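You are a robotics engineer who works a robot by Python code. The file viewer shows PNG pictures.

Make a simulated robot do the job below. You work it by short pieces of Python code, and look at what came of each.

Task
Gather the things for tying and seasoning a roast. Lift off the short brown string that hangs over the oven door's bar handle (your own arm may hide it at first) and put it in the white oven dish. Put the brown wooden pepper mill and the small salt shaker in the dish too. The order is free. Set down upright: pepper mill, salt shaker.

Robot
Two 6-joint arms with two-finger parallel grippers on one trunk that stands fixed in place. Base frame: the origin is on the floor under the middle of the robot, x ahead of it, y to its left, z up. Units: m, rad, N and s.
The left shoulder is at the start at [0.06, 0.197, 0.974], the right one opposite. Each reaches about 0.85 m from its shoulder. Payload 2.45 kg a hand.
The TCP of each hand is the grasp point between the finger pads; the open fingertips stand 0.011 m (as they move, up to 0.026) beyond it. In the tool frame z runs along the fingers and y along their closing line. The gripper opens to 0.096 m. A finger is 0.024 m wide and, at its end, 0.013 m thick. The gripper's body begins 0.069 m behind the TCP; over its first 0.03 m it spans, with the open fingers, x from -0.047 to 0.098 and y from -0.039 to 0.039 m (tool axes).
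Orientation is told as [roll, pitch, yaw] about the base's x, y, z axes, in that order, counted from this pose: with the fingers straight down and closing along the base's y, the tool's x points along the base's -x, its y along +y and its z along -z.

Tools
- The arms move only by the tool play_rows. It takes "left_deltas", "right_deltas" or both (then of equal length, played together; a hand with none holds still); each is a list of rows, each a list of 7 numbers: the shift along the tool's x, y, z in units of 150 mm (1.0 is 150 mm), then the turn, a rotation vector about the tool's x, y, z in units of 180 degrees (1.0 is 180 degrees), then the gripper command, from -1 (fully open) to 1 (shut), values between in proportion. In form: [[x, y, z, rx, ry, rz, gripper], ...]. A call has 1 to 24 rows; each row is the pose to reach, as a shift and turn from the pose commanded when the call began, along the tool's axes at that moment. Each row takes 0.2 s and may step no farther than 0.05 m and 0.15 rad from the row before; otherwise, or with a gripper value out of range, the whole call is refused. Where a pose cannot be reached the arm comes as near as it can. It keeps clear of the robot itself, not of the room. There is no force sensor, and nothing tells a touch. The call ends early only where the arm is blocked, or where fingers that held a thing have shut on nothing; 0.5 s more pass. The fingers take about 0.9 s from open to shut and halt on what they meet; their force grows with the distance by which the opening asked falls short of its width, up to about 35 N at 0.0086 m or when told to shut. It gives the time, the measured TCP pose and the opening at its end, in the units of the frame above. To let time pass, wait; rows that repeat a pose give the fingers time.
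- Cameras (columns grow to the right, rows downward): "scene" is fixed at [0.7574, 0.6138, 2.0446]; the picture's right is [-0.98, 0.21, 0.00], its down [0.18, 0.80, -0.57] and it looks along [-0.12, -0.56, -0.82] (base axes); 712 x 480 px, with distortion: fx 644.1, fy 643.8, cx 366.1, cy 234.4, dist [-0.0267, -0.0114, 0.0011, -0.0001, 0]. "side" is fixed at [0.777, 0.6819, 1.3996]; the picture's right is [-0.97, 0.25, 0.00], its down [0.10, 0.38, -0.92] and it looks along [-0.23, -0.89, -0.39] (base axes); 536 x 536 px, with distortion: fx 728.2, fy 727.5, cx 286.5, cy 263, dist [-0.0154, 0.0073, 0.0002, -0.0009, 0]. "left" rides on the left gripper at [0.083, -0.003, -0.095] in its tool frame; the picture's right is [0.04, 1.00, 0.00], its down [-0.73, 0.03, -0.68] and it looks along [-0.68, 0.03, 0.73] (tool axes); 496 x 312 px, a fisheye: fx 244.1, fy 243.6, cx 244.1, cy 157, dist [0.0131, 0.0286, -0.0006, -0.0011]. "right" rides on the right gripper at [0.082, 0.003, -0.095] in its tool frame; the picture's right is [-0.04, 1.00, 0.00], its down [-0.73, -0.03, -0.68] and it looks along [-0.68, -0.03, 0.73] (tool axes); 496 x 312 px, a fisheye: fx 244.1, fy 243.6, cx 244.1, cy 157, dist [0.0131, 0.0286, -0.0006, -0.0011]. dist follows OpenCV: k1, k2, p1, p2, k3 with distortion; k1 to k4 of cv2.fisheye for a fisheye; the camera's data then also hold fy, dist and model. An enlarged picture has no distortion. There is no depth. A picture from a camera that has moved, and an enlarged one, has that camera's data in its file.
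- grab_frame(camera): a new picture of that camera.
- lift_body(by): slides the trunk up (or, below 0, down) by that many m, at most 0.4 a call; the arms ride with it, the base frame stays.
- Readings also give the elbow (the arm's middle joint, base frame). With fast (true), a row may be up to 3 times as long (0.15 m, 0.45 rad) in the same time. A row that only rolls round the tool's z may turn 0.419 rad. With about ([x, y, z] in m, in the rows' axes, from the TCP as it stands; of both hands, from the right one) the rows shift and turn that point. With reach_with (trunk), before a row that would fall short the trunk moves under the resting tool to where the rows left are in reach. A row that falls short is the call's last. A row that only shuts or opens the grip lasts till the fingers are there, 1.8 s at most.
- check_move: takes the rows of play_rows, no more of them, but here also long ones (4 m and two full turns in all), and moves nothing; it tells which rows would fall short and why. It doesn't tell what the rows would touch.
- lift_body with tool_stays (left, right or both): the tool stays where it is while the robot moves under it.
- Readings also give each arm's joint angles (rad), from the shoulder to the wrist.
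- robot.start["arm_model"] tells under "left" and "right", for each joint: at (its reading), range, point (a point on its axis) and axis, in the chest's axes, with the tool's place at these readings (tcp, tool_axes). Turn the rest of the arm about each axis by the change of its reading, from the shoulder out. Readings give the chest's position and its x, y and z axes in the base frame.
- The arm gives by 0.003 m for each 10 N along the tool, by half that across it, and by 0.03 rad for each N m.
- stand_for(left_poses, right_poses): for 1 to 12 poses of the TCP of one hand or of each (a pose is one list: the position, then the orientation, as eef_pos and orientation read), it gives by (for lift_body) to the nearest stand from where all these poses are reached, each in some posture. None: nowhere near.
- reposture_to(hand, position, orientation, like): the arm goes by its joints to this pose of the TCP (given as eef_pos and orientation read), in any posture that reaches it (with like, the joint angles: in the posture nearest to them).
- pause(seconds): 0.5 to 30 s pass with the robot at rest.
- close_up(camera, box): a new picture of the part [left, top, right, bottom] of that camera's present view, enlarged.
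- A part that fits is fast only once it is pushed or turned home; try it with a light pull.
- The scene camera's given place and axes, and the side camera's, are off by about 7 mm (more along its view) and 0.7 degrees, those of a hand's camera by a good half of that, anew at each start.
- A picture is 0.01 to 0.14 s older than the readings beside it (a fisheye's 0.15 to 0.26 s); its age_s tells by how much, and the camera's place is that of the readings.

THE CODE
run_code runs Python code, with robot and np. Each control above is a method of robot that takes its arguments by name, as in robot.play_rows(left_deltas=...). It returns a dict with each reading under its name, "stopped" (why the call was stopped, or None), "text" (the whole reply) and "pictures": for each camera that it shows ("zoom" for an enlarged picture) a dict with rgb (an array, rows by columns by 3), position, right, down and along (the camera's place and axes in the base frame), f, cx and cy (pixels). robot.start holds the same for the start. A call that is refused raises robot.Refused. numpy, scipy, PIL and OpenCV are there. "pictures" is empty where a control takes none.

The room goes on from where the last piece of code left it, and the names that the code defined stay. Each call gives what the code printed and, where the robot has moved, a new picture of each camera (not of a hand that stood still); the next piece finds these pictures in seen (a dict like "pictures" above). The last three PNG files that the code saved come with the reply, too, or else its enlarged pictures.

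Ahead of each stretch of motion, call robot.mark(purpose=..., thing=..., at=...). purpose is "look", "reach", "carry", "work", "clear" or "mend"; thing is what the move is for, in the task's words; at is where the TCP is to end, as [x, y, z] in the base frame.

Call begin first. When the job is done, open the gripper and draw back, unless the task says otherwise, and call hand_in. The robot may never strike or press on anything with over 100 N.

Request:
begin()

```text
The code runs in /workdir/runs/start0.
time: 0.0
left_eef_pos: [0.4938, 0.1069, 1.1729]
left_orientation: [-0.001, -0.003, -0.003]
left_finger_gap: 0.0961
left_joint angles: [-0.485, 0.637, 0.0, 0.635, -0.342, 2.012, 0.36]
left_elbow: [0.2605, 0.182, 1.2439]
right_eef_pos: [0.3707, -0.2341, 1.1447]
right_orientation: [0.0, -0.002, 0.0]
right_finger_gap: 0.0959
right_joint angles: [-0.314, 0.024, 0.0, 1.497, -0.337, 1.723, 0.279]
right_elbow: [0.1017, -0.2999, 1.2931]
trunk travel left (down, up): [-0.449, 0.141]
chest position: [0.0003, -0.0003, 0.9713]
chest axes: [[1.0, -0.0002, -0.0005], [0.0002, 1.0, 0.0], [0.0005, 0.0, 1.0]]
at 0 s; pictures: scene, right, left, side
```

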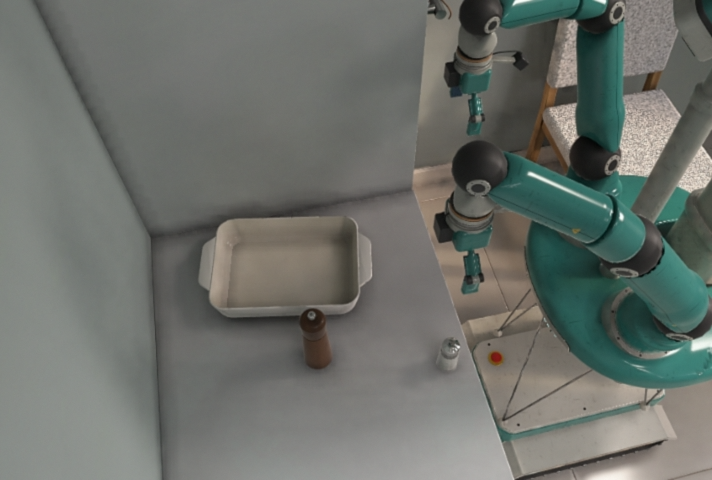

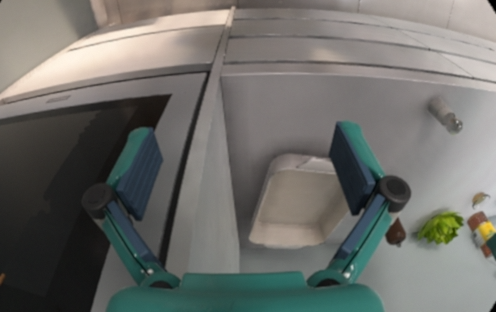

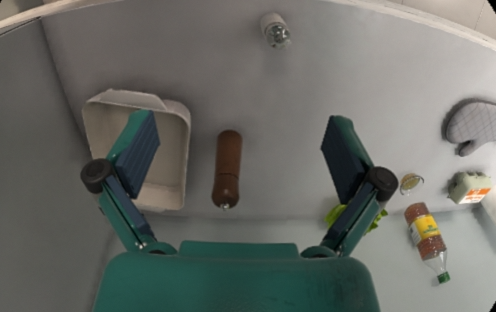

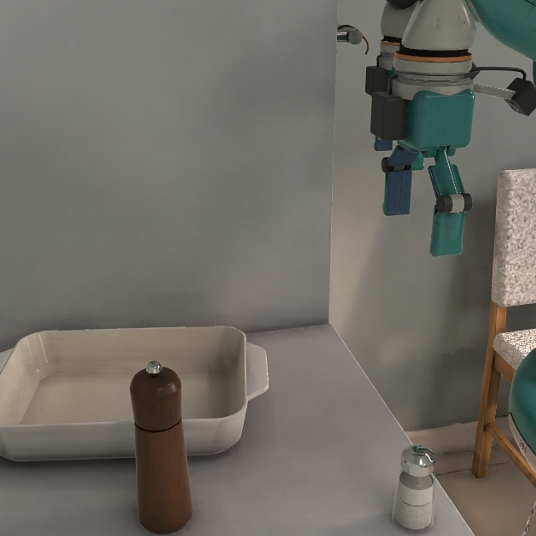

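```python
import numpy as np, cv2, json
from PIL import Image
S=robot.start
print(S.keys())
for k,v in S['pictures'].items():
    print(k,{a:(b if a!='rgb' else b.shape) for a,b in v.items()})
print(S['arm_model'])
z1=robot.close_up(camera='side',box=[320,0,410,90])
z2=robot.close_up(camera='scene',box=[400,0,500,68])
z3=robot.close_up(camera='right',box=[0,200,150,312])
print(z1['text'])
print({a:(b if a!='rgb' else b.shape) for a,b in z1['pictures']['zoom'].items()})
```

```text
dict_keys(['stopped', 'text', 'time', 'left_eef_pos', 'left_orientation', 'left_finger_gap', 'left_joint angles', 'left_elbow', 'right_eef_pos', 'right_orientation', 'right_finger_gap', 'right_joint angles', 'right_elbow', 'trunk travel left (down, up)', 'chest position', 'chest axes', 'pictures', 'arm_model'])
scene {'position': array([0.7574, 0.6138, 2.0446]), 'right': array([-0.9769,  0.2138,  0.    ]), 'down': array([ 0.1757,  0.8027, -0.5699]), 'along': array([-0.1219, -0.5567, -0.8217]), 'f': 644.1, 'cx': 366.1, 'cy': 234.4, 'fy': 643.8, 'dist': array([-0.0267, -0.0114,  0.0011, -0.0001,  0.    ]), 'model': 'radial', 'age_s': 0.064, 'rgb': (480, 712, 3)}
right {'position': array([ 0.2879, -0.2302,  1.2413]), 'right': array([ 0.0399,  0.9992, -0.    ]), 'down': array([ 0.7331, -0.0293,  0.6795]), 'along': array([ 0.6789, -0.0271, -0.7337]), 'f': 244.1, 'cx': 244.1, 'cy': 157.0, 'fy': 243.6, 'dist': array([ 0.0131,  0.0286, -0.0006, -0.0011]), 'model': 'fisheye', 'age_s': 0.189, 'rgb': (312, 496, 3)}
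left {'position': array([0.4119, 0.1051, 1.2672]), 'right': array([-3.960e-02,  9.992e-01, -7.000e-04]), 'down': array([0.7319, 0.0295, 0.6808]), 'along': array([ 0.6803,  0.0266, -0.7325]), 'f': 244.1, 'cx': 244.1, 'cy': 157.0, 'fy': 243.6, 'dist': array([ 0.0131,  0.0286, -0.0006, -0.0011]), 'model': 'fisheye', 'age_s': 0.23, 'rgb': (312, 496, 3)}
side {'position': array([0.777 , 0.6819, 1.3996]), 'right': array([-0.969 ,  0.2471,  0.    ]), 'down': array([ 0.0966,  0.3789, -0.9204]), 'along': array([-0.2274, -0.8918, -0.3911]), 'f': 728.2, 'cx': 286.5, 'cy': 263.0, 'fy': 727.5, 'dist': array([-0.0154,  0.0073,  0.0002, -0.0009,  0.    ]), 'model': 'radial', 'age_s': 0.107, 'rgb': (536, 536, 3)}
{'left': {'at': [-0.48573, 0.63652, 0.0, 0.63495, -0.34226, 2.01202, 0.35919], 'range': [[-2.25147, 2.25147], [-1.46608, 2.05949], [0.0, 0.0], [0.03491, 2.56563], [-2.86234, 2.86234], [-2.00713, 2.00713], [-3.00197, 3.00197]], 'point': [[0.0596, 0.143, -0.147], [0.0595, 0.1972, 0.0015], [0.1122, 0.1987, 0.087], [0.2606, 0.1825, 0.2712], [0.3284, 0.1697, 0.3406], [0.4922, 0.108, 0.4241], [0.4925, 0.1079, 0.3541]], 'axis': [[-0.0005, 0.3429, 0.9394], [0.4671, 0.8307, -0.303], [0.0, 0.0, 0.0], [0.4671, 0.8307, -0.303], [-0.8448, 0.318, -0.4304], [0.3523, 0.9359, 0.0], [-0.0035, 0.0013, 1.0]], 'slides': [False, False, False, False, False, False, False], 'tcp': [0.493, 0.1077, 0.2025], 'tool_axes': [[-1.0, 0.0008, -0.0035], [0.0008, 1.0, -0.0013], [0.0035, -0.0013, -1.0]]}, 'right': {'at': [-0.31398, 0.02391, 0.0, 1.49802, -0.33615, 1.72299, 0.27995], 'range': [[-2.25147, 2.25147], [-1.46608, 2.05949], [0.0, 0.0], [0.03491, 2.56563], [-2.86234, 2.86234], [-2.00713, 2.00713], [-3.00197, 3.00197]], 'point': [[0.0596, -0.143, -0.147], [0.0595, -0.1972, 0.0015], [0.0617, -0.2309, 0.0961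], [0.1007, -0.299, 0.3198], [0.1857, -0.2868, 0.3668], [0.37, -0.2338, 0.3963], [0.37, -0.2338, 0.3263]], 'axis': [[0.0005, 0.3429, -0.9394], [-0.309, 0.8935, 0.326], [0.0, 0.0, 0.0], [-0.309, 0.8935, 0.326], [0.9499, 0.273, 0.1521], [-0.2762, 0.9611, 0.0], [0.0005, 0.0001, -1.0]], 'slides': [False, False, False, False, False, False, False], 'tcp': [0.3701, -0.2338, 0.1747], 'tool_axes': [[-1.0, 0.0002, -0.0005], [0.0002, 1.0, 0.0001], [0.0005, 0.0001, -1.0]]}}
5.92 times; it has an f, cx and cy of its own
{'position': array([0.777 , 0.6819, 1.3996]), 'right': array([-0.969 ,  0.2471,  0.    ]), 'down': array([ 0.0966,  0.3789, -0.9204]), 'along': array([-0.2274, -0.8918, -0.3911]), 'f': 4307.5, 'cx': -197.9, 'cy': 1561.3, 'age_s': 0.107, 'rgb': (536, 536, 3)}
at 0 s; pictures: 002_zoom.png, 003_zoom.png, 004_zoom.png
```

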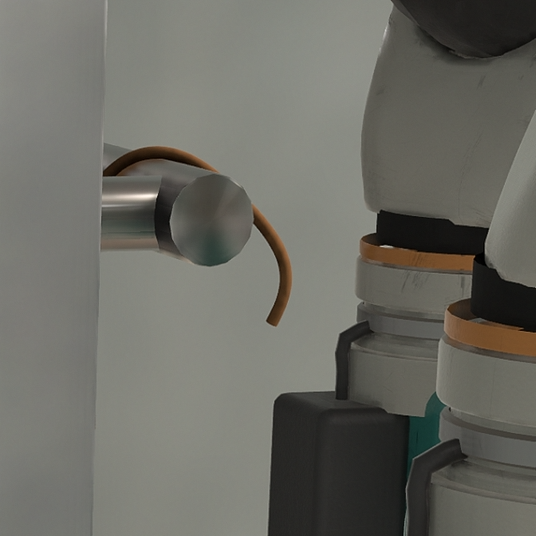

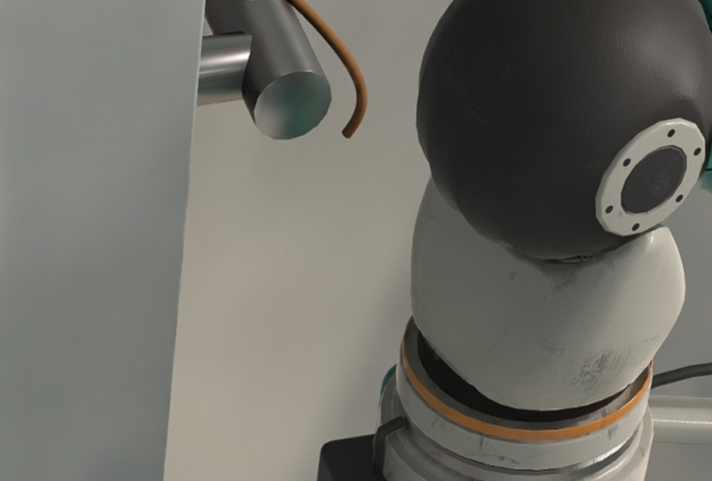

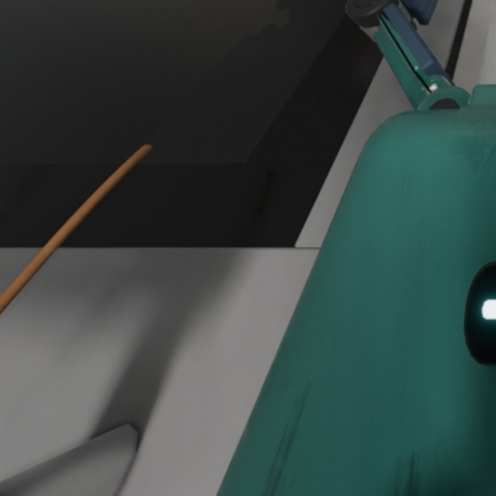

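```python
from scipy.spatial.transform import Rotation as Rot
def meta(p): return {a:(b if a!='rgb' else b.shape) for a,b in p.items()}
def ray(p,u,v):
    f=p['f'];fy=p.get('fy',f)
    K=np.array([[f,0,p['cx']],[0,fy,p['cy']],[0,0,1.]])
    pt=np.array([[[u,v]]],float)
    if p.get('model')=='fisheye':
        xd=(u-p['cx'])/f; yd=(v-p['cy'])/fy; td=np.hypot(xd,yd); k=p['dist']; t=td
        for i in range(50):
            g=t*(1+k[0]*t**2+k[1]*t**4+k[2]*t**6+k[3]*t**8)-td
            t-=g/(1+3*k[0]*t**2+5*k[1]*t**4+7*k[2]*t**6+9*k[3]*t**8)
        d=np.array([np.sin(t)*xd/max(td,1e-9),np.sin(t)*yd/max(td,1e-9),np.cos(t)])
    elif p.get('dist') is not None:
        x,y=cv2.undistortPoints(pt,K,np.array(p['dist']))[0,0]; d=np.array([x,y,1])
    else:
        d=np.array([(u-p['cx'])/f,(v-p['cy'])/fy,1])
    w=d[0]*p['right']+d[1]*p['down']+d[2]*p['along']
    return np.array(p['position']),w/np.linalg.norm(w)
def proj(p,X):
    X=np.atleast_2d(X)-p['position']
    c=np.stack([X@p['right'],X@p['down'],X@p['along']],1)
    f=p['f'];fy=p.get('fy',f)
    if p.get('model')=='fisheye':
        r=np.hypot(c[:,0],c[:,1]);t=np.arctan2(r,c[:,2]);k=p['dist']
        td=t*(1+k[0]*t**2+k[1]*t**4+k[2]*t**6+k[3]*t**8)
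        return np.stack([p['cx']+f*td*c[:,0]/r,p['cy']+fy*td*c[:,1]/r],1)
    K=np.array([[f,0,p['cx']],[0,fy,p['cy']],[0,0,1.]])
    d=np.array(p['dist']) if p.get('dist') is not None else np.zeros(5)
    return cv2.projectPoints(c,np.zeros(3),np.zeros(3),K,d)[0][:,0]
def tri(rays):
    A=np.zeros((3,3));b=np.zeros(3)
    for o,d in rays:
        M=np.eye(3)-np.outer(d,d);A+=M;b+=M@o
    X=np.linalg.solve(A,b)
    return X,[float(np.linalg.norm((np.eye(3)-np.outer(d,d))@(X-o))) for o,d in rays]
def onz(r,z): o,d=r; return o+d*(z-o[2])/d[2]
def onx(r,x): o,d=r; return o+d*(x-o[0])/d[0]
def ony(r,y): o,d=r; return o+d*(y-o[1])/d[1]
np.set_printoptions(precision=4,suppress=True)
Z1,Z2,Z3=[z['pictures']['zoom'] for z in (z1,z2,z3)]
print(meta(Z2),meta(Z3))
print('string end',tri([ray(Z1,273,323),ray(Z2,347,135),ray(Z3,148,148)]))
print('string end',tri([ray(Z1,273,323),ray(Z2,347,135)]))
print('bar end',tri([ray(Z1,212,220),ray(Z2,292,105)]))
P=S['pictures']
print('mill top',tri([ray(P['scene'],311,314),ray(P['side'],154,367),ray(P['left'],226,206)]))
print('salt top',tri([ray(P['scene'],452,343),ray(P['side'],419,452),ray(P['left'],281,38)]))
print('counter corner',tri([ray(P['scene'],412,189),ray(P['side'],329,323),ray(P['left'],41,19),ray(P['right'],222,76)]))
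def cu(cam,box):
    return robot.close_up(camera=cam,box=box)['pictures']['zoom']
A1=cu('side',[60,345,260,536]);A2=cu('side',[360,430,470,536]);A3=cu('scene',[185,200,395,380])
```

```text
{'position': array([0.7574, 0.6138, 2.0446]), 'right': array([-0.9769,  0.2138,  0.    ]), 'down': array([ 0.1757,  0.8027, -0.5699]), 'along': array([-0.1219, -0.5567, -0.8217]), 'f': 4483.0, 'cx': -231.2, 'cy': 1642.9, 'age_s': 0.064, 'rgb': (481, 712, 3)} {'position': array([ 0.2879, -0.2302,  1.2413]), 'right': array([ 0.0399,  0.9992, -0.    ]), 'down': array([ 0.7331, -0.0293,  0.6795]), 'along': array([ 0.6789, -0.0271, -0.7337]), 'f': 253.4, 'cx': 543.2, 'cy': -47.6, 'age_s': 0.189, 'rgb': (496, 496, 3)}
string end (array([ 0.3826, -0.3761,  1.2482]), [0.013830998839368594, 0.014920145797374986, 0.026986436550243433])
string end (array([ 0.3791, -0.3807,  1.2615]), [0.0035496675834977977, 0.003549667583497925])
bar end (array([ 0.4034, -0.3612,  1.289 ]), [0.0035539800321249745, 0.003553980032124897])
mill top (array([0.7433, 0.0823, 1.0393]), [0.006083763543420242, 0.009405932649205796, 0.009069085013821587])
salt top (array([0.4977, 0.1502, 0.9516]), [0.006145161835314946, 0.009382567273432039, 0.006746188913203276])
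counter corner (array([ 0.4543, -0.2778,  0.8668]), [0.008335547931191059, 0.009269439287092254, 0.007382227827397827, 0.005433901994655135])
at 0 s; pictures: 005_zoom.png, 006_zoom.png, 007_zoom.png
```

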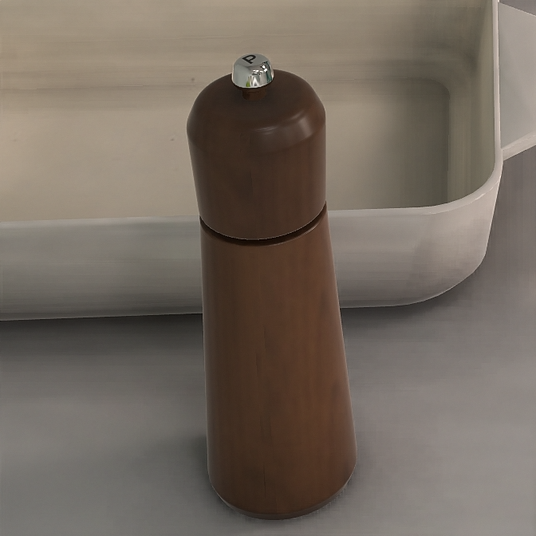

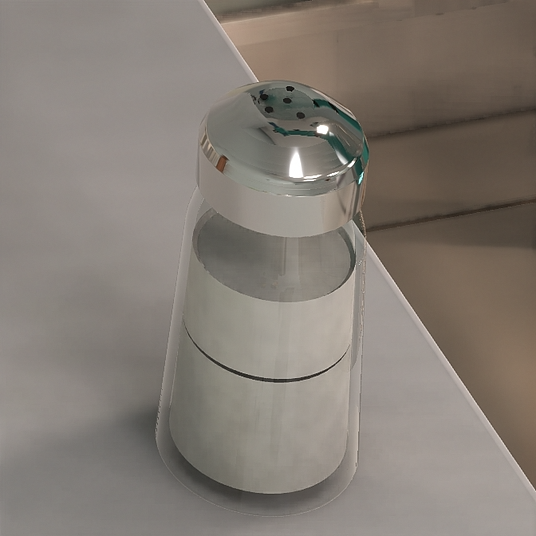

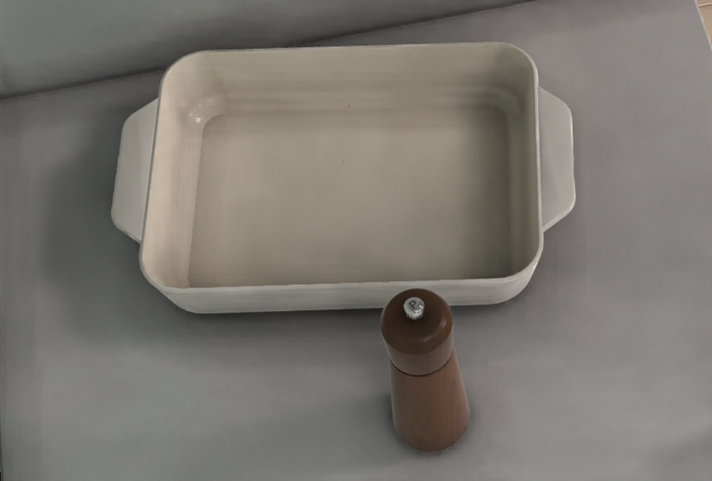

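```python
B1=cu('left',[235,0,315,60]);B2=cu('left',[170,115,290,220]);B3=cu('left',[60,70,220,225])
for b in (B1,B2,B3): print(meta(b))
```

```text
{'position': array([0.4119, 0.1051, 1.2672]), 'right': array([-0.0396,  0.9992, -0.0007]), 'down': array([0.7319, 0.0295, 0.6808]), 'along': array([ 0.6803,  0.0266, -0.7325]), 'f': 1281.2, 'cx': 54.6, 'cy': 1006.3, 'age_s': 0.23, 'rgb': (496, 496, 3)}
{'position': array([0.4119, 0.1051, 1.2672]), 'right': array([-0.0396,  0.9992, -0.0007]), 'down': array([0.7319, 0.0295, 0.6808]), 'along': array([ 0.6803,  0.0266, -0.7325]), 'f': 965.1, 'cx': 308.2, 'cy': 203.0, 'age_s': 0.23, 'rgb': (496, 496, 3)}
{'position': array([0.4119, 0.1051, 1.2672]), 'right': array([-0.0396,  0.9992, -0.0007]), 'down': array([0.7319, 0.0295, 0.6808]), 'along': array([ 0.6803,  0.0266, -0.7325]), 'f': 573.7, 'cx': 552.6, 'cy': 278.3, 'age_s': 0.23, 'rgb': (496, 496, 3)}
at 0 s; pictures: 008_zoom.png, 009_zoom.png, 010_zoom.png
```

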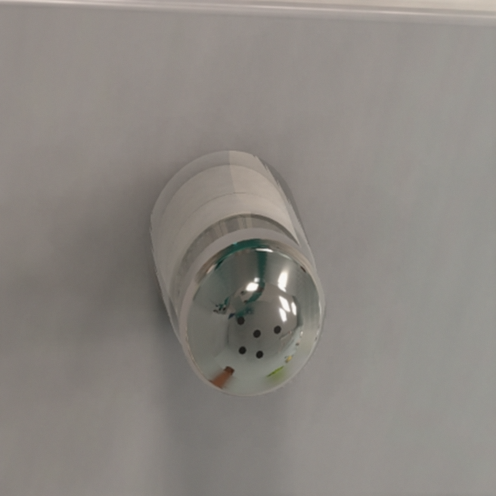

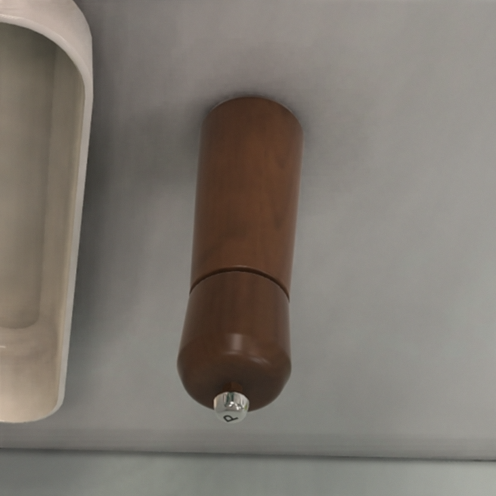

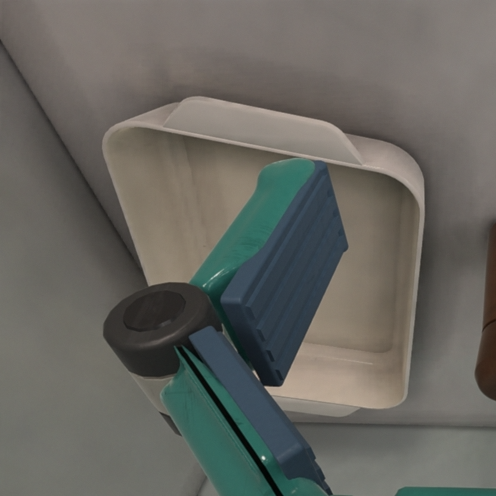

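```python
C1=cu('side',[355,115,505,265]);C2=cu('scene',[410,60,560,310]);C3=cu('right',[230,130,420,260])
for b in (C1,C2,C3): print(meta(b))
```

```text
{'position': array([0.777 , 0.6819, 1.3996]), 'right': array([-0.969 ,  0.2471,  0.    ]), 'down': array([ 0.0966,  0.3789, -0.9204]), 'along': array([-0.2274, -0.8918, -0.3911]), 'f': 2590.8, 'cx': -243.9, 'cy': 528.6, 'age_s': 0.107, 'rgb': (536, 536, 3)}
{'position': array([0.7574, 0.6138, 2.0446]), 'right': array([-0.9769,  0.2138,  0.    ]), 'down': array([ 0.1757,  0.8027, -0.5699]), 'along': array([-0.1219, -0.5567, -0.8217]), 'f': 1232.9, 'cx': 127.3, 'cy': 335.9, 'age_s': 0.064, 'rgb': (481, 712, 3)}
{'position': array([ 0.2879, -0.2302,  1.2413]), 'right': array([ 0.0399,  0.9992, -0.    ]), 'down': array([ 0.7331, -0.0293,  0.6795]), 'along': array([ 0.6789, -0.0271, -0.7337]), 'f': 504.8, 'cx': 30.7, 'cy': 145.0, 'age_s': 0.189, 'rgb': (496, 496, 3)}
at 0 s; pictures: 011_zoom.png, 012_zoom.png, 013_zoom.png
```

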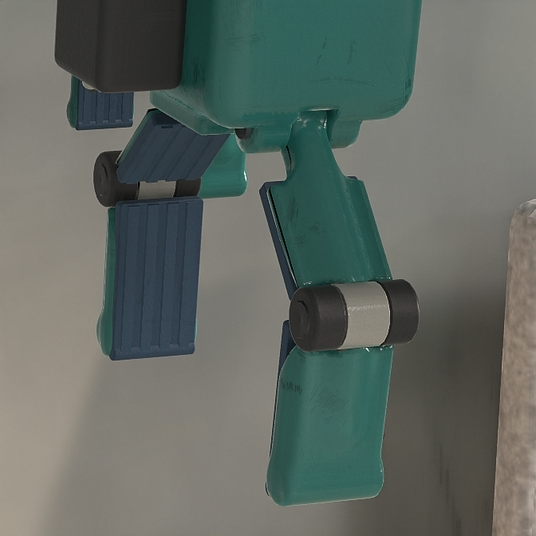

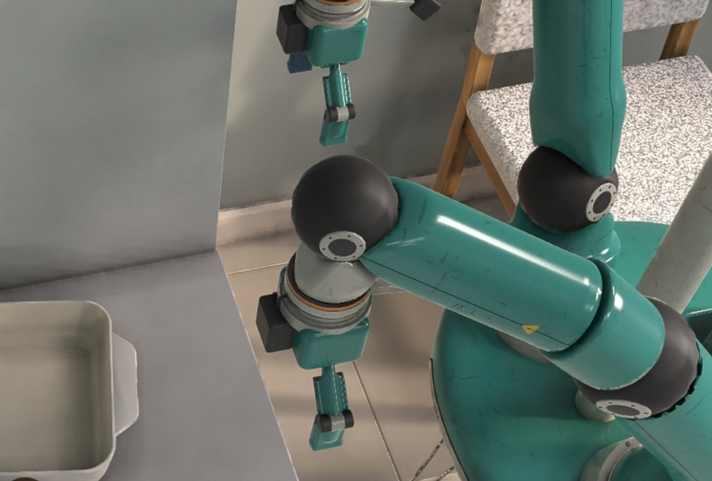

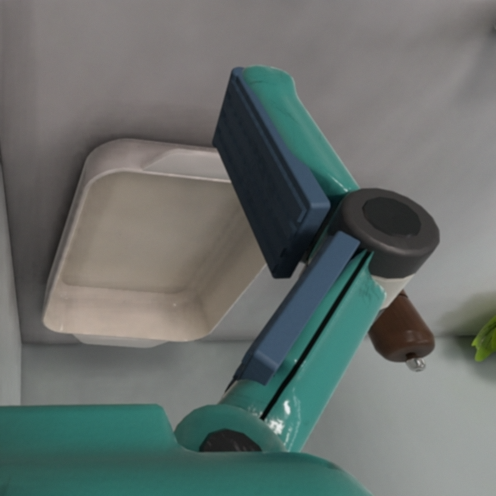

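```python
D1=cu('scene',[400,275,520,380]);D2=cu('right',[415,85,475,145]);D3=cu('scene',[390,110,510,200])
for b in (D1,D2,D3): print(meta(b))
L0=np.array(S['left_eef_pos']);R0=np.array(S['right_eef_pos'])
print(proj(C1,[L0+[.011,-.048,-.011],L0+[-.011,-.048,-.011],R0+[.011,-.048,-.011],R0+[-.011,-.048,-.011],L0+[.011,.048,-.011],L0+[.012,.061,-.011],L0+[-.012,.061,-.011]]))
print(proj(D1,[L0+[.011,.048,-.011],L0+[.012,.061,-.011],L0+[-.012,.061,-.011]]))
print(proj(D3,[R0+[.011,.048,-.011],R0+[.012,.061,-.011],R0+[-.012,.061,-.011]]))
print(proj(B3,[L0+[.011,-.048,-.011],L0+[-.011,-.048,-.011]]))
print(proj(C3,[R0+[.011,.048,-.011],R0+[-.011,.048,-.011]]))
```

```text
{'position': array([0.7574, 0.6138, 2.0446]), 'right': array([-0.9769,  0.2138,  0.    ]), 'down': array([ 0.1757,  0.8027, -0.5699]), 'along': array([-0.1219, -0.5567, -0.8217]), 'f': 2939.6, 'cx': -73.5, 'cy': -185.4, 'age_s': 0.064, 'rgb': (481, 712, 3)}
{'position': array([ 0.2879, -0.2302,  1.2413]), 'right': array([ 0.0399,  0.9992, -0.    ]), 'down': array([ 0.7331, -0.0293,  0.6795]), 'along': array([ 0.6789, -0.0271, -0.7337]), 'f': 938.7, 'cx': -777.8, 'cy': 474.0, 'age_s': 0.189, 'rgb': (496, 496, 3)}
{'position': array([0.7574, 0.6138, 2.0446]), 'right': array([-0.9769,  0.2138,  0.    ]), 'down': array([ 0.1757,  0.8027, -0.5699]), 'along': array([-0.1219, -0.5567, -0.8217]), 'f': 3425.0, 'cx': -91.3, 'cy': 664.1, 'age_s': 0.064, 'rgb': (481, 712, 3)}
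[[156.5731 369.7136]
 [230.9692 363.1288]
 [112.2712 138.322 ]
 [162.7621 134.9652]
 [309.8017 498.7641]
 [329.9594 519.4144]
 [422.3148 509.7837]]
[[358.4771  77.0369]
 [366.9191 110.0206]
 [434.0716  96.8546]]
[[450.2581 141.9781]
 [458.5024 168.3528]
 [522.2132 157.8341]]
[[347.3423 257.4409]
 [326.6216 180.5112]]
[[201.3345 124.8641]
 [217.9789  58.1248]]
at 0 s; pictures: 014_zoom.png, 015_zoom.png, 016_zoom.png
```

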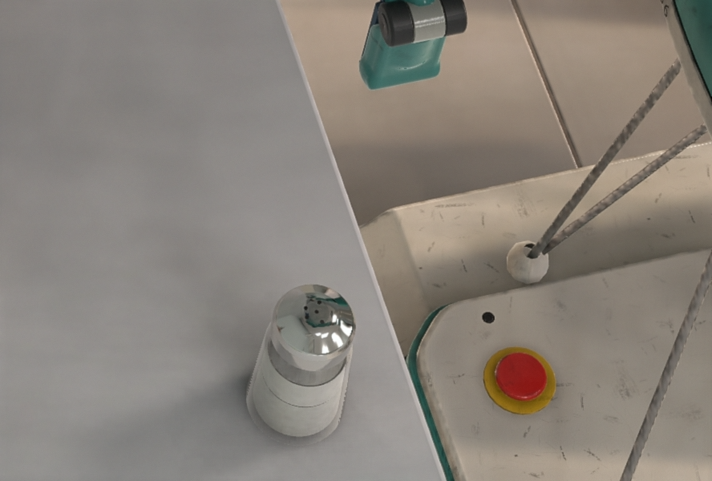

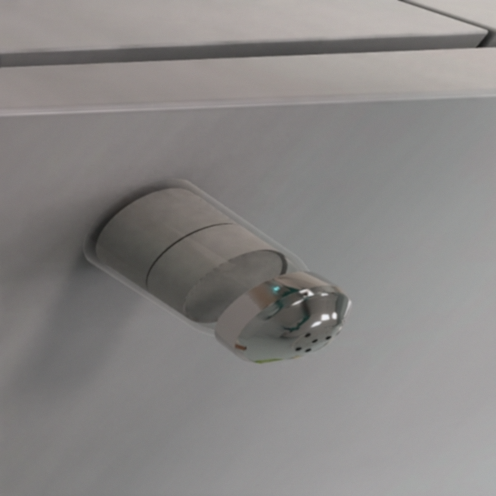

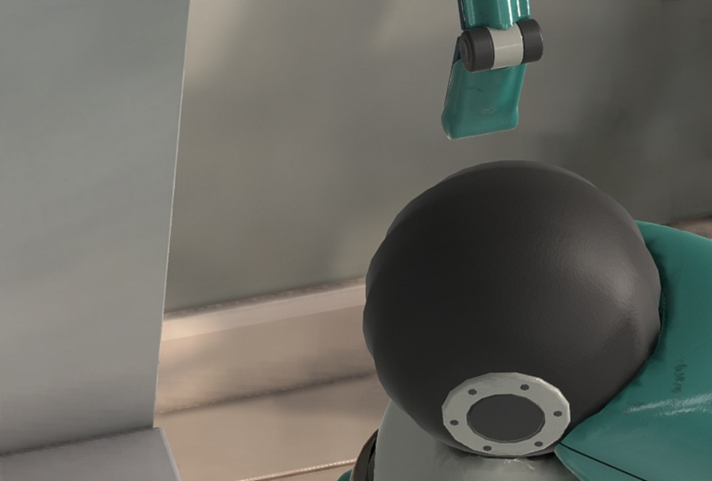

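```python
E1=cu('side',[220,290,350,420]);E2=cu('right',[190,45,260,105]);E3=cu('left',[15,0,75,50])
for b in (E1,E2,E3): print(meta(b))
```

```text
{'position': array([0.777 , 0.6819, 1.3996]), 'right': array([-0.969 ,  0.2471,  0.    ]), 'down': array([ 0.0966,  0.3789, -0.9204]), 'along': array([-0.2274, -0.8918, -0.3911]), 'f': 2998.2, 'cx': 273.9, 'cy': -111.5, 'age_s': 0.107, 'rgb': (536, 536, 3)}
{'position': array([ 0.2879, -0.2302,  1.2413]), 'right': array([ 0.0399,  0.9992, -0.    ]), 'down': array([ 0.7331, -0.0293,  0.6795]), 'along': array([ 0.6789, -0.0271, -0.7337]), 'f': 1590.4, 'cx': 384.3, 'cy': 818.8, 'age_s': 0.189, 'rgb': (496, 496, 3)}
{'position': array([0.4119, 0.1051, 1.2672]), 'right': array([-0.0396,  0.9992, -0.0007]), 'down': array([0.7319, 0.0295, 0.6808]), 'along': array([ 0.6803,  0.0266, -0.7325]), 'f': 733.9, 'cx': 1139.3, 'cy': 843.1, 'age_s': 0.23, 'rgb': (496, 496, 3)}
at 0 s; pictures: 017_zoom.png, 018_zoom.png, 019_zoom.png
```

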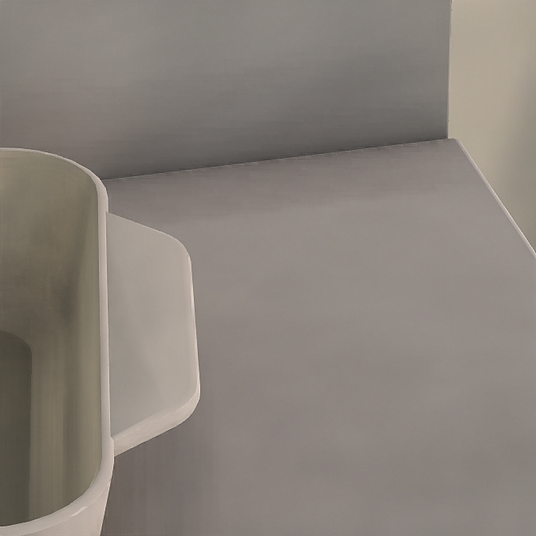

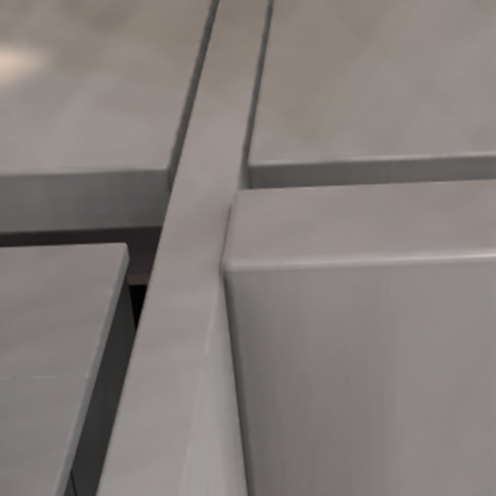

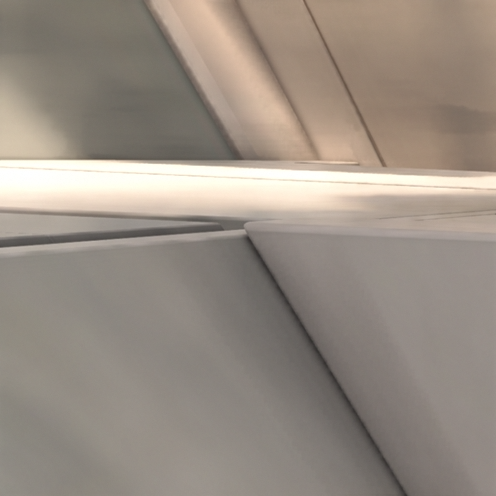

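```python
from scipy.optimize import least_squares
RD=np.diag([-1.,1,-1])
def Rof(o): return Rot.from_euler('xyz',o).as_matrix()@RD
def oof(R): return Rot.from_matrix(R@RD).as_euler('xyz')
CAL={c:np.zeros(6) for c in ('scene','side','left','right')}
def cor(p,c,cal=None):
    d=(cal or CAL)[c]; q=dict(p)
    M=np.stack([p['right'],p['down'],p['along']],1)
    q['position']=p['position']+M@d[:3]
    M2=M@Rot.from_rotvec(d[3:]).as_matrix()
    q['right'],q['down'],q['along']=M2.T
    return q
RL0=Rof(S['left_orientation']);RR0=Rof(S['right_orientation'])
obs={
'salt':[('side',A2,287,101),('left',B1,257,334),('scene',D1,314,312),('right',D2,314,342)],
'mill':[('side',A1,251,59),('left',B2,231,417),('scene',A3,413,303),('right',C3,420,367)],
'corner':[('side',E1,455,139),('scene',D3,160,428),('right',E2,224,267),('left',E3,245,228)],
'strend':[('side',Z1,273,323),('scene',Z2,347,135)],
'barend':[('side',Z1,212,220),('scene',Z2,292,105)],
'dh1':[('side',E1,112,439),('scene',A3,542,229),('left',B3,362,163)],
'dh2':[('side',E1,107,212),('scene',A3,539,87),('left',B3,163,126),('right',C3,141,168)],
}
known=[('side',C1,109,359,L0+RL0@[-.012,-.048,.011]),('side',C1,194,353,L0+RL0@[.012,-.048,.011]),
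('side',C1,76,129,R0+RR0@[-.012,-.048,.011]),('side',C1,133,126,R0+RR0@[.012,-.048,.011]),
('side',C1,328,501,L0+RL0@[0,.059,.010]),
('scene',D1,404,82,L0+RL0@[0,.059,.010]),('scene',D3,483,134,R0+RR0@[0,.059,.010]),
('left',B3,348,249,L0+RL0@[-.012,-.048,.011]),('left',B3,326,163,L0+RL0@[.012,-.048,.011]),
('right',C3,212,143,R0+RR0@[-.012,.048,.011]),('right',C3,232,69,R0+RR0@[.012,.048,.011])]
def ba(obs,known):
    names=list(obs);cams=list(CAL)
    X0=[tri([ray(p,u,v) for c,p,u,v in obs[n]])[0] for n in names]
    def res(x,show=False):
        cal={c:x[6*i:6*i+6] for i,c in enumerate(cams)};r=[]
        for c in cams:
            s=1 if c in('scene','side') else .55
            r+=list(cal[c]/(s*np.array([.005,.005,.007,.008,.008,.008])))
        def e(c,p,u,v,X,s0):
            q=cor(p,c,cal);o,d=ray(q,u,v);w=X-o;dist=np.linalg.norm(w)
            er=w-d*(w@d)
            if show: print(c,np.round(er*1000,1))
            return list(er/np.hypot(s0,dist*.001))
        for j,n in enumerate(names):
            X=x[24+3*j:27+3*j]
            if show: print(n,X)
            for c,p,u,v in obs[n]: r+=e(c,p,u,v,X,.0007)
        for c,p,u,v,X in known: r+=e(c,p,u,v,X,.001)
        return np.array(r)
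    s=least_squares(res,np.r_[np.zeros(24),np.ravel(X0)],x_scale=.01)
    res(s.x,True)
    return {c:s.x[6*i:6*i+6] for i,c in enumerate(cams)},{n:s.x[24+3*j:27+3*j] for j,n in enumerate(names)}
CAL,PT=ba(obs,known)
print(CAL)
```

```text
salt [0.4973 0.1544 0.9552]
side [ 0.3 -0.5  0.4]
left [0.4 0.3 0.1]
scene [-0.7  0.3  0.1]
right [-0.4 -0.1 -0.5]
mill [0.7391 0.0865 1.0467]
side [-0.5  0.1 -0.2]
left [-0.   0.  -0.1]
scene [-0.1  0.8 -0.4]
right [ 0.6 -0.5  0.4]
corner [ 0.4475 -0.2773  0.8627]
side [ 0.7 -0.2 -0. ]
scene [ 0.1 -0.  -0. ]
right [-0.2  0.2 -0.1]
left [-0.1 -0.2  0.2]
strend [ 0.3738 -0.3705  1.258 ]
side [ 0.4 -0.1 -0. ]
scene [-0.5  0.2  0. ]
barend [ 0.3978 -0.3518  1.2852]
side [ 0.3 -0.1 -0. ]
scene [-0.4  0.2  0. ]
dh1 [ 0.6313 -0.0201  0.9234]
side [-0.   0.2 -0.3]
scene [-0.5 -0.3  0.2]
left [ 0.2 -0.   0.1]
dh2 [ 0.6072 -0.1474  0.9234]
side [ 0.4  0.1 -0.2]
scene [ 0.9 -0.6  0.3]
left [-0.4 -0.3  0. ]
right [-0.1  0.4  0. ]
side [-0.8  0.4 -0.2]
side [-0.1  0.1 -0.1]
side [-1.1  0.4  0.1]
side [-0.4  0.1  0.2]
side [ 0.1 -0.2  0.4]
scene [ 1.3 -1.   0.1]
scene [-0.1  0.6 -0.5]
left [-0.1  0.2 -0.2]
left [0.2 0.1 0.1]
right [-0.2 -0.2 -0.2]
right [ 0.2 -0.3  0. ]
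{'scene': array([-0.0005,  0.0016,  0.0029, -0.0032,  0.0013,  0.0075]), 'side': array([ 0.0083,  0.0006,  0.0039, -0.0029,  0.0051, -0.0032]), 'left': array([ 0.0012,  0.0031, -0.0023, -0.0005, -0.0046,  0.0009]), 'right': array([-0.0022, -0.0038,  0.0019,  0.0022, -0.0005,  0.0022])}
at 0 s; pictures: none, as the robot has not moved
```

```python
a3=cor(A3,'scene');a1=cor(A1,'side');a2=cor(A2,'side');b1=cor(B1,'left');b2=cor(B2,'left');zz1=cor(Z1,'side');zz2=cor(Z2,'scene');zz3=cor(Z3,'right')
for z in (0.925,0.93):
  print('rim',z)
  for uv in [(200,51),(500,43),(538,75),(542,250),(510,279),(175,290),(140,255),(161,85)]: print(uv,onz(ray(a3,*uv),z))
  print('side near rim',onz(ray(a1,10,222),z),onz(ray(a1,400,211),z),'left',onz(ray(b2,86,100),z),onz(ray(b2,62,380),z))
print('floor')
for uv in [(205,118),(500,108),(507,275),(190,280)]: print(uv,onz(ray(a3,*uv),.868))
def prof(p,C,rows):
    # silhouette pairs -> radius & height on vertical axis C
    for (ul,vl,ur,vr) in rows:
        out=[]
        for u,v in((ul,vl),(ur,vr)):
            o,d=ray(p,u,v);t=((C[:2]-o[:2])@d[:2])/(d[:2]@d[:2]);X=o+t*d
            out+=[np.linalg.norm(X[:2]-C[:2]),X[2]]
        print(np.array(out))
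print('mill');prof(a1,PT['mill'],[(187,128,325,120),(199,213,327,203),(201,226,329,214),(204,350,344,340),(209,480,357,465)])
prof(b2,PT['mill'],[(177,362,291,370),(190,290,290,295),(203,125,303,130)])
print('salt');prof(a2,PT['salt'],[(199,135,369,150),(196,180,365,195),(186,225,366,245),(155,440,358,460)])
print('mill base front',onz(ray(a1,280,520),.8627),'salt base front',onz(ray(a2,255,517),.8627))
print('string')
for uv in [(273,323),(283,295),(286,272),(278,245),(256,215),(215,170),(185,157),(155,151),(125,160),(104,175)]: print(uv,ony(ray(zz1,*uv),-.3705))
for uv in [(347,135),(360,108),(360,85),(345,55),(320,23),(298,0)]: print(uv,ony(ray(zz2,*uv),-.3705))
for uv in [(148,148),(100,195),(50,248),(0,303)]: print(uv,ony(ray(zz3,*uv),-.3705))
print('bar r',[ony(ray(zz1,*uv),-.3518) for uv in [(170,220),(254,220),(212,174),(212,266)]])
e2=cor(E2,'right')
print('door corner',[onx(ray(e2,126,244),x) for x in (.43,.44,.445,.45)])
print('panel edge',ony(ray(zz1,102,200),-.2773),ony(ray(zz2,198,70),-.2773))
F1=cu('right',[0,120,130,312]);F2=cu('right',[0,250,60,312]);F3=cu('left',[0,0,70,312])
```

```text
rim 0.925
(200, 51) [ 0.8646 -0.2406  0.925 ]
(500, 43) [ 0.6279 -0.1947  0.925 ]
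(538, 75) [ 0.6048 -0.1571  0.925 ]
(542, 250) [ 0.6359 -0.0012  0.925 ]
(510, 279) [0.664  0.0173 0.925 ]
(175, 290) [ 0.905  -0.0283  0.925 ]
(140, 255) [ 0.9275 -0.0634  0.925 ]
(161, 85) [ 0.8982 -0.2142  0.925 ]
side near rim [ 0.8355 -0.0156  0.925 ] [0.6811 0.0154 0.925 ] left [0.6755 0.0155 0.925 ] [ 0.8828 -0.0235  0.925 ]
rim 0.93
(200, 51) [ 0.8641 -0.2368  0.93  ]
(500, 43) [ 0.6285 -0.1911  0.93  ]
(538, 75) [ 0.6055 -0.1536  0.93  ]
(542, 250) [0.6364 0.0015 0.93  ]
(510, 279) [0.6644 0.02   0.93  ]
(175, 290) [ 0.9044 -0.0254  0.93  ]
(140, 255) [ 0.9268 -0.0603  0.93  ]
(161, 85) [ 0.8976 -0.2105  0.93  ]
side near rim [ 0.8348 -0.0082  0.93  ] [0.682  0.0225 0.93  ] left [0.6717 0.0169 0.93  ] [ 0.876  -0.0217  0.93  ]
floor
(205, 118) [ 0.8731 -0.2152  0.868 ]
(500, 108) [ 0.6347 -0.1709  0.868 ]
(507, 275) [ 0.6608 -0.017   0.868 ]
(190, 280) [ 0.9004 -0.0672  0.868 ]
mill
[0.0242 1.0225 0.0234 1.0198]
[0.0228 0.9868 0.0224 0.9848]
[0.0225 0.9812 0.0228 0.98  ]
[0.0255 0.9271 0.0255 0.9235]
[0.0282 0.8666 0.0276 0.8638]
[0.0241 1.0226 0.0236 1.023 ]
[0.0225 0.9822 0.0224 0.9812]
[0.0264 0.865  0.0274 0.8628]
salt
[0.0162 0.9437 0.0174 0.946 ]
[0.016  0.9325 0.0175 0.9349]
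[0.0173 0.9209 0.0188 0.9227]
[0.0201 0.8642 0.0218 0.8677]
mill base front [0.7431 0.1095 0.8627] salt base front [0.5032 0.17   0.8627]
string
(273, 323) [ 0.3734 -0.3705  1.258 ]
(283, 295) [ 0.3711 -0.3705  1.2647]
(286, 272) [ 0.3706 -0.3705  1.2703]
(278, 245) [ 0.3731 -0.3705  1.2768]
(256, 215) [ 0.3792 -0.3705  1.2841]
(215, 170) [ 0.3905 -0.3705  1.295 ]
(185, 157) [ 0.3984 -0.3705  1.2982]
(155, 151) [ 0.4063 -0.3705  1.2998]
(125, 160) [ 0.414  -0.3705  1.2978]
(104, 175) [ 0.4192 -0.3705  1.2944]
(347, 135) [ 0.3744 -0.3705  1.2582]
(360, 108) [ 0.3715 -0.3705  1.2665]
(360, 85) [ 0.3724 -0.3705  1.274 ]
(345, 55) [ 0.3777 -0.3705  1.2844]
(320, 23) [ 0.386  -0.3705  1.2958]
(298, 0) [ 0.3929 -0.3705  1.304 ]
(148, 148) [ 0.3875 -0.3705  1.2189]
(100, 195) [ 0.3864 -0.3705  1.2305]
(50, 248) [ 0.3863 -0.3705  1.2409]
(0, 303) [ 0.3865 -0.3705  1.2498]
bar r [array([ 0.4082, -0.3518,  1.2855]), array([ 0.3866, -0.3518,  1.285 ]), array([ 0.3979, -0.3518,  1.2959]), array([ 0.397 , -0.3518,  1.2744])]
door corner [array([ 0.43  , -0.2956,  0.8895]), array([ 0.44  , -0.3   ,  0.8653]), array([ 0.445 , -0.3022,  0.8532]), array([ 0.45  , -0.3044,  0.8411])]
panel edge [ 0.4505 -0.2773  1.2982] [ 0.4513 -0.2773  1.358 ]
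at 0 s; pictures: 020_zoom.png, 021_zoom.png, 022_zoom.png
```

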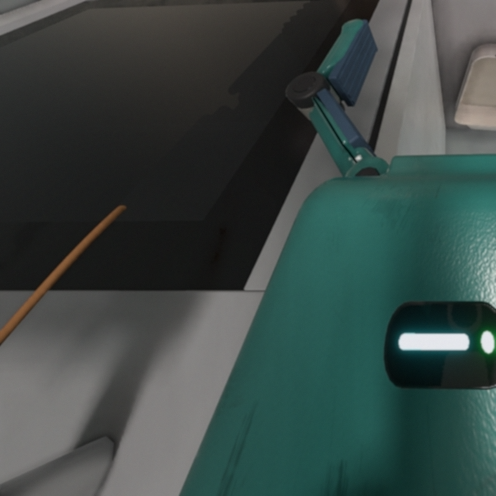

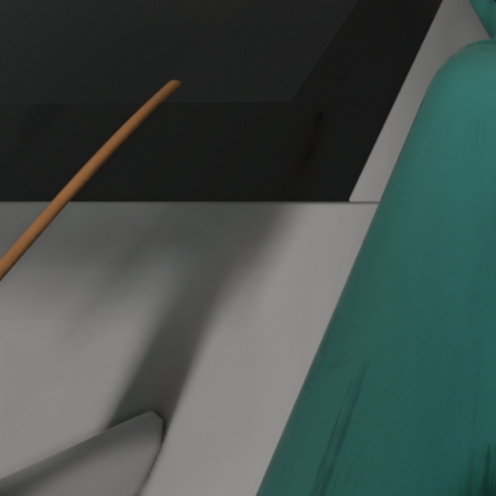

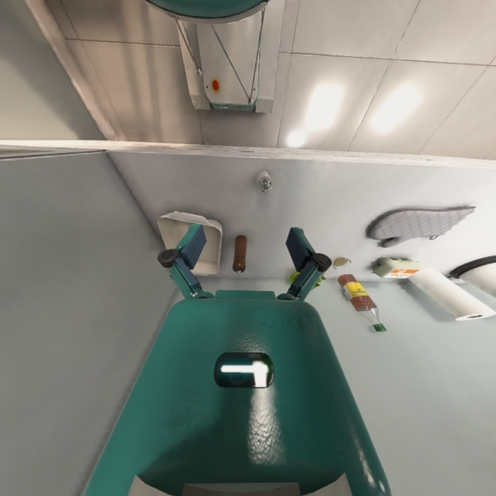

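```python
AM=S['arm_model']
def fk(hand,q,chest=np.array([0,0,.9713])):
    m=AM[hand];T=np.eye(4);pts=[]
    for i in range(7):
        p=np.array(m['point'][i]);a=np.array(m['axis'][i])
        pts.append(T[:3,:3]@p+T[:3,3]+chest)
        if np.linalg.norm(a)<.5: continue
        R=Rot.from_rotvec(a/np.linalg.norm(a)*(q[i]-m['at'][i])).as_matrix()
        A=np.eye(4);A[:3,:3]=R;A[:3,3]=p-R@p;T=T@A
    return T[:3,:3]@np.array(m['tcp'])+T[:3,3]+chest,T[:3,:3]@np.array(m['tool_axes']).T,np.array(pts)
IDX=[0,1,3,4,5,6]
def ik(hand,p,R,q0,chest=np.array([0,0,.9713])):
    rg=np.array(AM[hand]['range'])[IDX]
    def f(x):
        q=np.zeros(7);q[IDX]=x;a,B,_=fk(hand,q,chest)
        return np.r_[a-p,.3*Rot.from_matrix(B@R.T).as_rotvec()]
    s=least_squares(f,np.clip(np.array(q0)[IDX],rg[:,0]+1e-4,rg[:,1]-1e-4),bounds=(rg[:,0],rg[:,1]))
    q=np.zeros(7);q[IDX]=s.x
    return q,np.linalg.norm(s.fun)
def Rty(tilt,yaw,roll=0):
    return Rot.from_euler('z',yaw,degrees=True).as_matrix()@Rot.from_euler('y',-tilt,degrees=True).as_matrix()@RD@Rot.from_euler('z',roll,degrees=True).as_matrix()
qR=S['right_joint angles'];qL=S['left_joint angles']
for t in (30,45,60,75):
    q,e=ik('right',np.array([.36,-.375,1.28]),Rty(t,0),qR);print('R grasp',t,q,round(e,4),fk('right',q)[2][[3,5]].ravel())
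    q,e=ik('right',np.array([.33,-.375,1.40]),Rty(t,0),qR);print('R lift',t,q,round(e,4))
for t in (20,30,45):
    q,e=ik('right',np.array([.70,-.13,.91]),Rty(t,0),qR);print('R dish',t,q,round(e,4),fk('right',q)[2][[3,4,5]].ravel())
for t in (40,50,60):
    q,e=ik('left',np.array([.739,.0865,.98]),Rty(t,-10),qL);print('L mill',t,q,round(e,4))
    q,e=ik('left',np.array([.78,-.08,.985]),Rty(t,-20),qL);print('L mill place',t,q,round(e,4))
    q,e=ik('left',np.array([.78,-.08,1.07]),Rty(t,-20),qL);print('L mill above',t,q,round(e,4))
for t in (25,30,35):
    q,e=ik('left',np.array([.497,.154,.925]),Rty(t,-10),qL);print('L salt',t,q,round(e,4))
    q,e=ik('left',np.array([.69,-.06,.93]),Rty(t,-20),qL);print('L salt place',t,q,round(e,4))
    q,e=ik('left',np.array([.69,-.06,1.02]),Rty(t,-20),qL);print('L salt above',t,q,round(e,4))
G1=cu('side',[356,30,536,210]);G2=cu('scene',[410,0,470,30])
```

```text
R grasp 30 [-0.0213 -0.172   0.      1.1269 -0.3134  1.6384 -0.1834] 0.0 [ 0.037  -0.3128  1.2883  0.2492 -0.375   1.4719]
R lift 30 [-0.2746 -0.0031  0.      0.5332 -0.5135  2.0071 -0.1967] 0.0421
R grasp 45 [ 0.0557 -0.3657  0.      1.4219 -0.2142  1.2672 -0.2266] 0.0 [-0.0271 -0.3042  1.2801  0.2033 -0.375   1.4367]
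R lift 45 [-0.2826 -0.0077  0.      0.4348 -0.4773  1.9301 -0.2193] 0.0
R grasp 60 [ 0.2151 -0.5228  0.      1.6857  0.022   0.8975 -0.422 ] 0.0 [-0.0739 -0.2753  1.2719  0.1681 -0.375   1.3908]
R lift 60 [-0.2171 -0.3423  0.      1.0552 -0.3677  1.3967 -0.1295] 0.0
R grasp 75 [ 0.4526 -0.6298  0.      1.9247  0.6182  0.6321 -0.9741] 0.0 [-0.0921 -0.2279  1.2719  0.1459 -0.375   1.3373]
R lift 75 [ 0.0165 -0.5338  0.      1.4102 -0.0902  0.943  -0.29  ] 0.0
R dish 20 [-0.1973  0.9516  0.      0.9252 -0.4667  1.0179  0.3337] 0.0 [ 0.347  -0.1999  1.1481  0.4428 -0.1841  1.1606  0.6242 -0.13    1.1182]
R dish 30 [-0.1998  0.8322  0.      1.2221 -0.6436  0.7081  0.5222] 0.0 [ 0.3255 -0.2148  1.1785  0.4208 -0.1929  1.1749  0.5892 -0.13    1.1019]
R dish 45 [-0.1944  0.7433  0.      1.5315 -1.3397  0.3949  1.2118] 0.0 [ 0.3073 -0.2276  1.1987  0.3981 -0.1999  1.1748  0.5433 -0.13    1.0667]
L mill 40 [-0.2561  0.8542  0.      1.0389 -0.5271  0.6718  0.2766] 0.0
L mill place 40 [-0.4385  1.3305  0.      0.2293 -0.369   0.9836  0.0733] 0.026
L mill above 40 [-0.477   1.2205  0.      0.2293 -0.3718  1.0557  0.0701] 0.0491
L mill 50 [-0.2437  0.7741  0.      1.284  -0.848   0.3751  0.5987] 0.0
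L mill place 50 [-0.432   1.2733  0.      0.4018 -0.4209  0.7484  0.136 ] 0.0
L mill above 50 [-0.4718  1.238   0.      0.2293 -0.3841  0.9193  0.0784] 0.0203
L mill 60 [-0.2263  0.7403  0.      1.4597 -1.8493  0.2319  1.5887] 0.0
L mill place 60 [-0.4191  1.1012  0.      0.8652 -0.8057  0.33    0.5429] 0.0
L mill above 60 [-0.4632  1.1187  0.      0.5474 -0.4962  0.5983  0.2125] 0.0
L salt 25 [-0.2211  0.2837  0.      2.0754 -0.7264  0.5151  0.5633] 0.0
L salt place 25 [-0.4551  1.14    0.      0.6825 -0.3915  1.0531  0.1834] 0.0
L salt above 25 [-0.4998  1.2192  0.      0.2293 -0.3561  1.3965  0.0839] 0.0108
L salt 30 [-0.2151  0.2555  0.      2.1524 -0.9162  0.4091  0.7441] 0.0
L salt place 30 [-0.4541  1.047   0.      0.9015 -0.4514  0.8524  0.2592] 0.0
L salt above 30 [-0.5003  1.096   0.      0.5023 -0.3803  1.1915  0.1428] 0.0
L salt 35 [-0.2068  0.2341  0.      2.2266 -1.2283  0.3234  1.0455] 0.0
L salt place 35 [-0.452   0.984   0.      1.0626 -0.5367  0.6817  0.3512] 0.0
L salt above 35 [-0.4996  0.9666  0.      0.7968 -0.4339  0.9537  0.2252] 0.0
at 0 s; pictures: 023_zoom.png, 024_zoom.png
```

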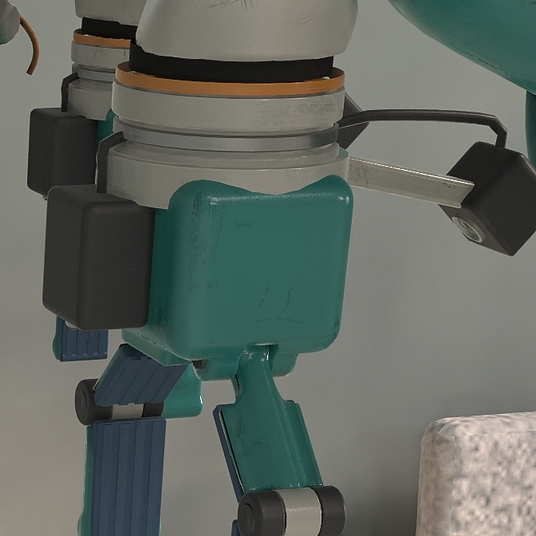

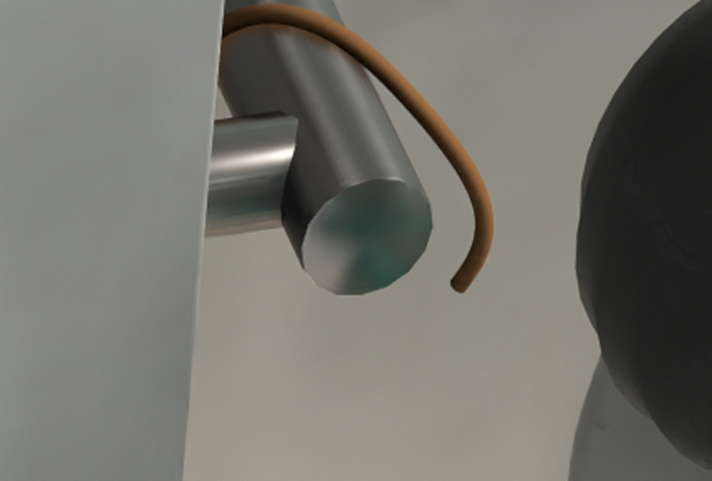

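```python
from scipy.interpolate import splprep,splev
g2=cor(G2,'scene');g1=cor(G1,'side')
def dense(pts,n=300):
    tck,u=splprep(np.array(pts,float).T,s=0,k=min(3,len(pts)-1));return np.array(splev(np.linspace(0,1,n),tck)).T
cs=dense([(273,322),(282,298),(286,272),(277,243),(256,215),(215,171),(185,157),(155,152),(125,160),(106,173)])
rs=[ray(zz1,*c) for c in cs]
for uv in [(458,286),(474,258),(484,225),(475,185),(450,145),(420,110),(385,72),(345,38),(305,19),(270,14),(228,24)]:
    r=ray(g2,*uv);T=[tri([r,x]) for x in rs];e=np.array([t[1][0] for t in T])
    loc=[i for i in range(len(e)) if (i==0 or e[i]<e[i-1]) and (i==len(e)-1 or e[i]<e[i+1]) and e[i]<.002]
    print(uv,[(i,T[i][0],round(e[i],4)) for i in loc])
print('post',onz(ray(g2,250,175),1.2852),onz(ray(g2,290,165),1.2852))
for x in (.41,.42,.43): print([onx(ray(zz3,*uv),x) for uv in [(148,148),(0,303)]])
for uv in [(512,256),(536,235),(440,185),(475,143),(43,300),(75,328),(48,187)]:
    print(uv,RL0.T@(ony(ray(g1,*uv),L0[1]+.01)-L0))
```

```text
(458, 286) [(0, array([ 0.374 , -0.3705,  1.2583]), np.float64(0.0006)), (95, array([ 0.3868, -0.3394,  1.2832]), np.float64(0.0))]
(474, 258) [(12, array([ 0.371 , -0.3744,  1.2604]), np.float64(0.0)), (79, array([ 0.38  , -0.3513,  1.2786]), np.float64(0.0))]
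(484, 225) [(26, array([ 0.3682, -0.3789,  1.263 ]), np.float64(0.0)), (68, array([ 0.374 , -0.364 ,  1.2747]), np.float64(0.0))]
(475, 185) [(0, array([ 0.3622, -0.4004,  1.2543]), np.float64(0.0)), (87, array([ 0.3742, -0.3697,  1.2782]), np.float64(0.0))]
(450, 145) [(117, array([ 0.3777, -0.3736,  1.2835]), np.float64(0.0))]
(420, 110) [(150, array([ 0.3828, -0.3755,  1.2895]), np.float64(0.0))]
(385, 72) [(183, array([ 0.3878, -0.3797,  1.2943]), np.float64(0.0))]
(345, 38) [(213, array([ 0.3927, -0.3865,  1.2967]), np.float64(0.0))]
(305, 19) [(240, array([ 0.398 , -0.3915,  1.2976]), np.float64(0.0))]
(270, 14) [(263, array([ 0.4025, -0.3954,  1.2965]), np.float64(0.0))]
(228, 24) [(294, array([ 0.4081, -0.3995,  1.2928]), np.float64(0.0))]
post [ 0.4119 -0.3711  1.2852] [ 0.405  -0.3722  1.2852]
[array([ 0.41  , -0.4012,  1.2148]), array([ 0.41  , -0.4029,  1.2527])]
[array([ 0.42  , -0.4149,  1.213 ]), array([ 0.42  , -0.4167,  1.254 ])]
[array([ 0.43  , -0.4285,  1.2112]), array([ 0.43  , -0.4305,  1.2552])]
(512, 256) [ 0.0914  0.0096 -0.0936]
(536, 235) [ 0.0985  0.0096 -0.0995]
(440, 185) [ 0.0647  0.0097 -0.1153]
(475, 143) [ 0.0743  0.0096 -0.1269]
(43, 300) [-0.0557  0.0101 -0.0877]
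(75, 328) [-0.0456  0.0101 -0.0792]
(48, 187) [-0.0561  0.01   -0.1191]
at 0 s; pictures: none, as the robot has not moved
```

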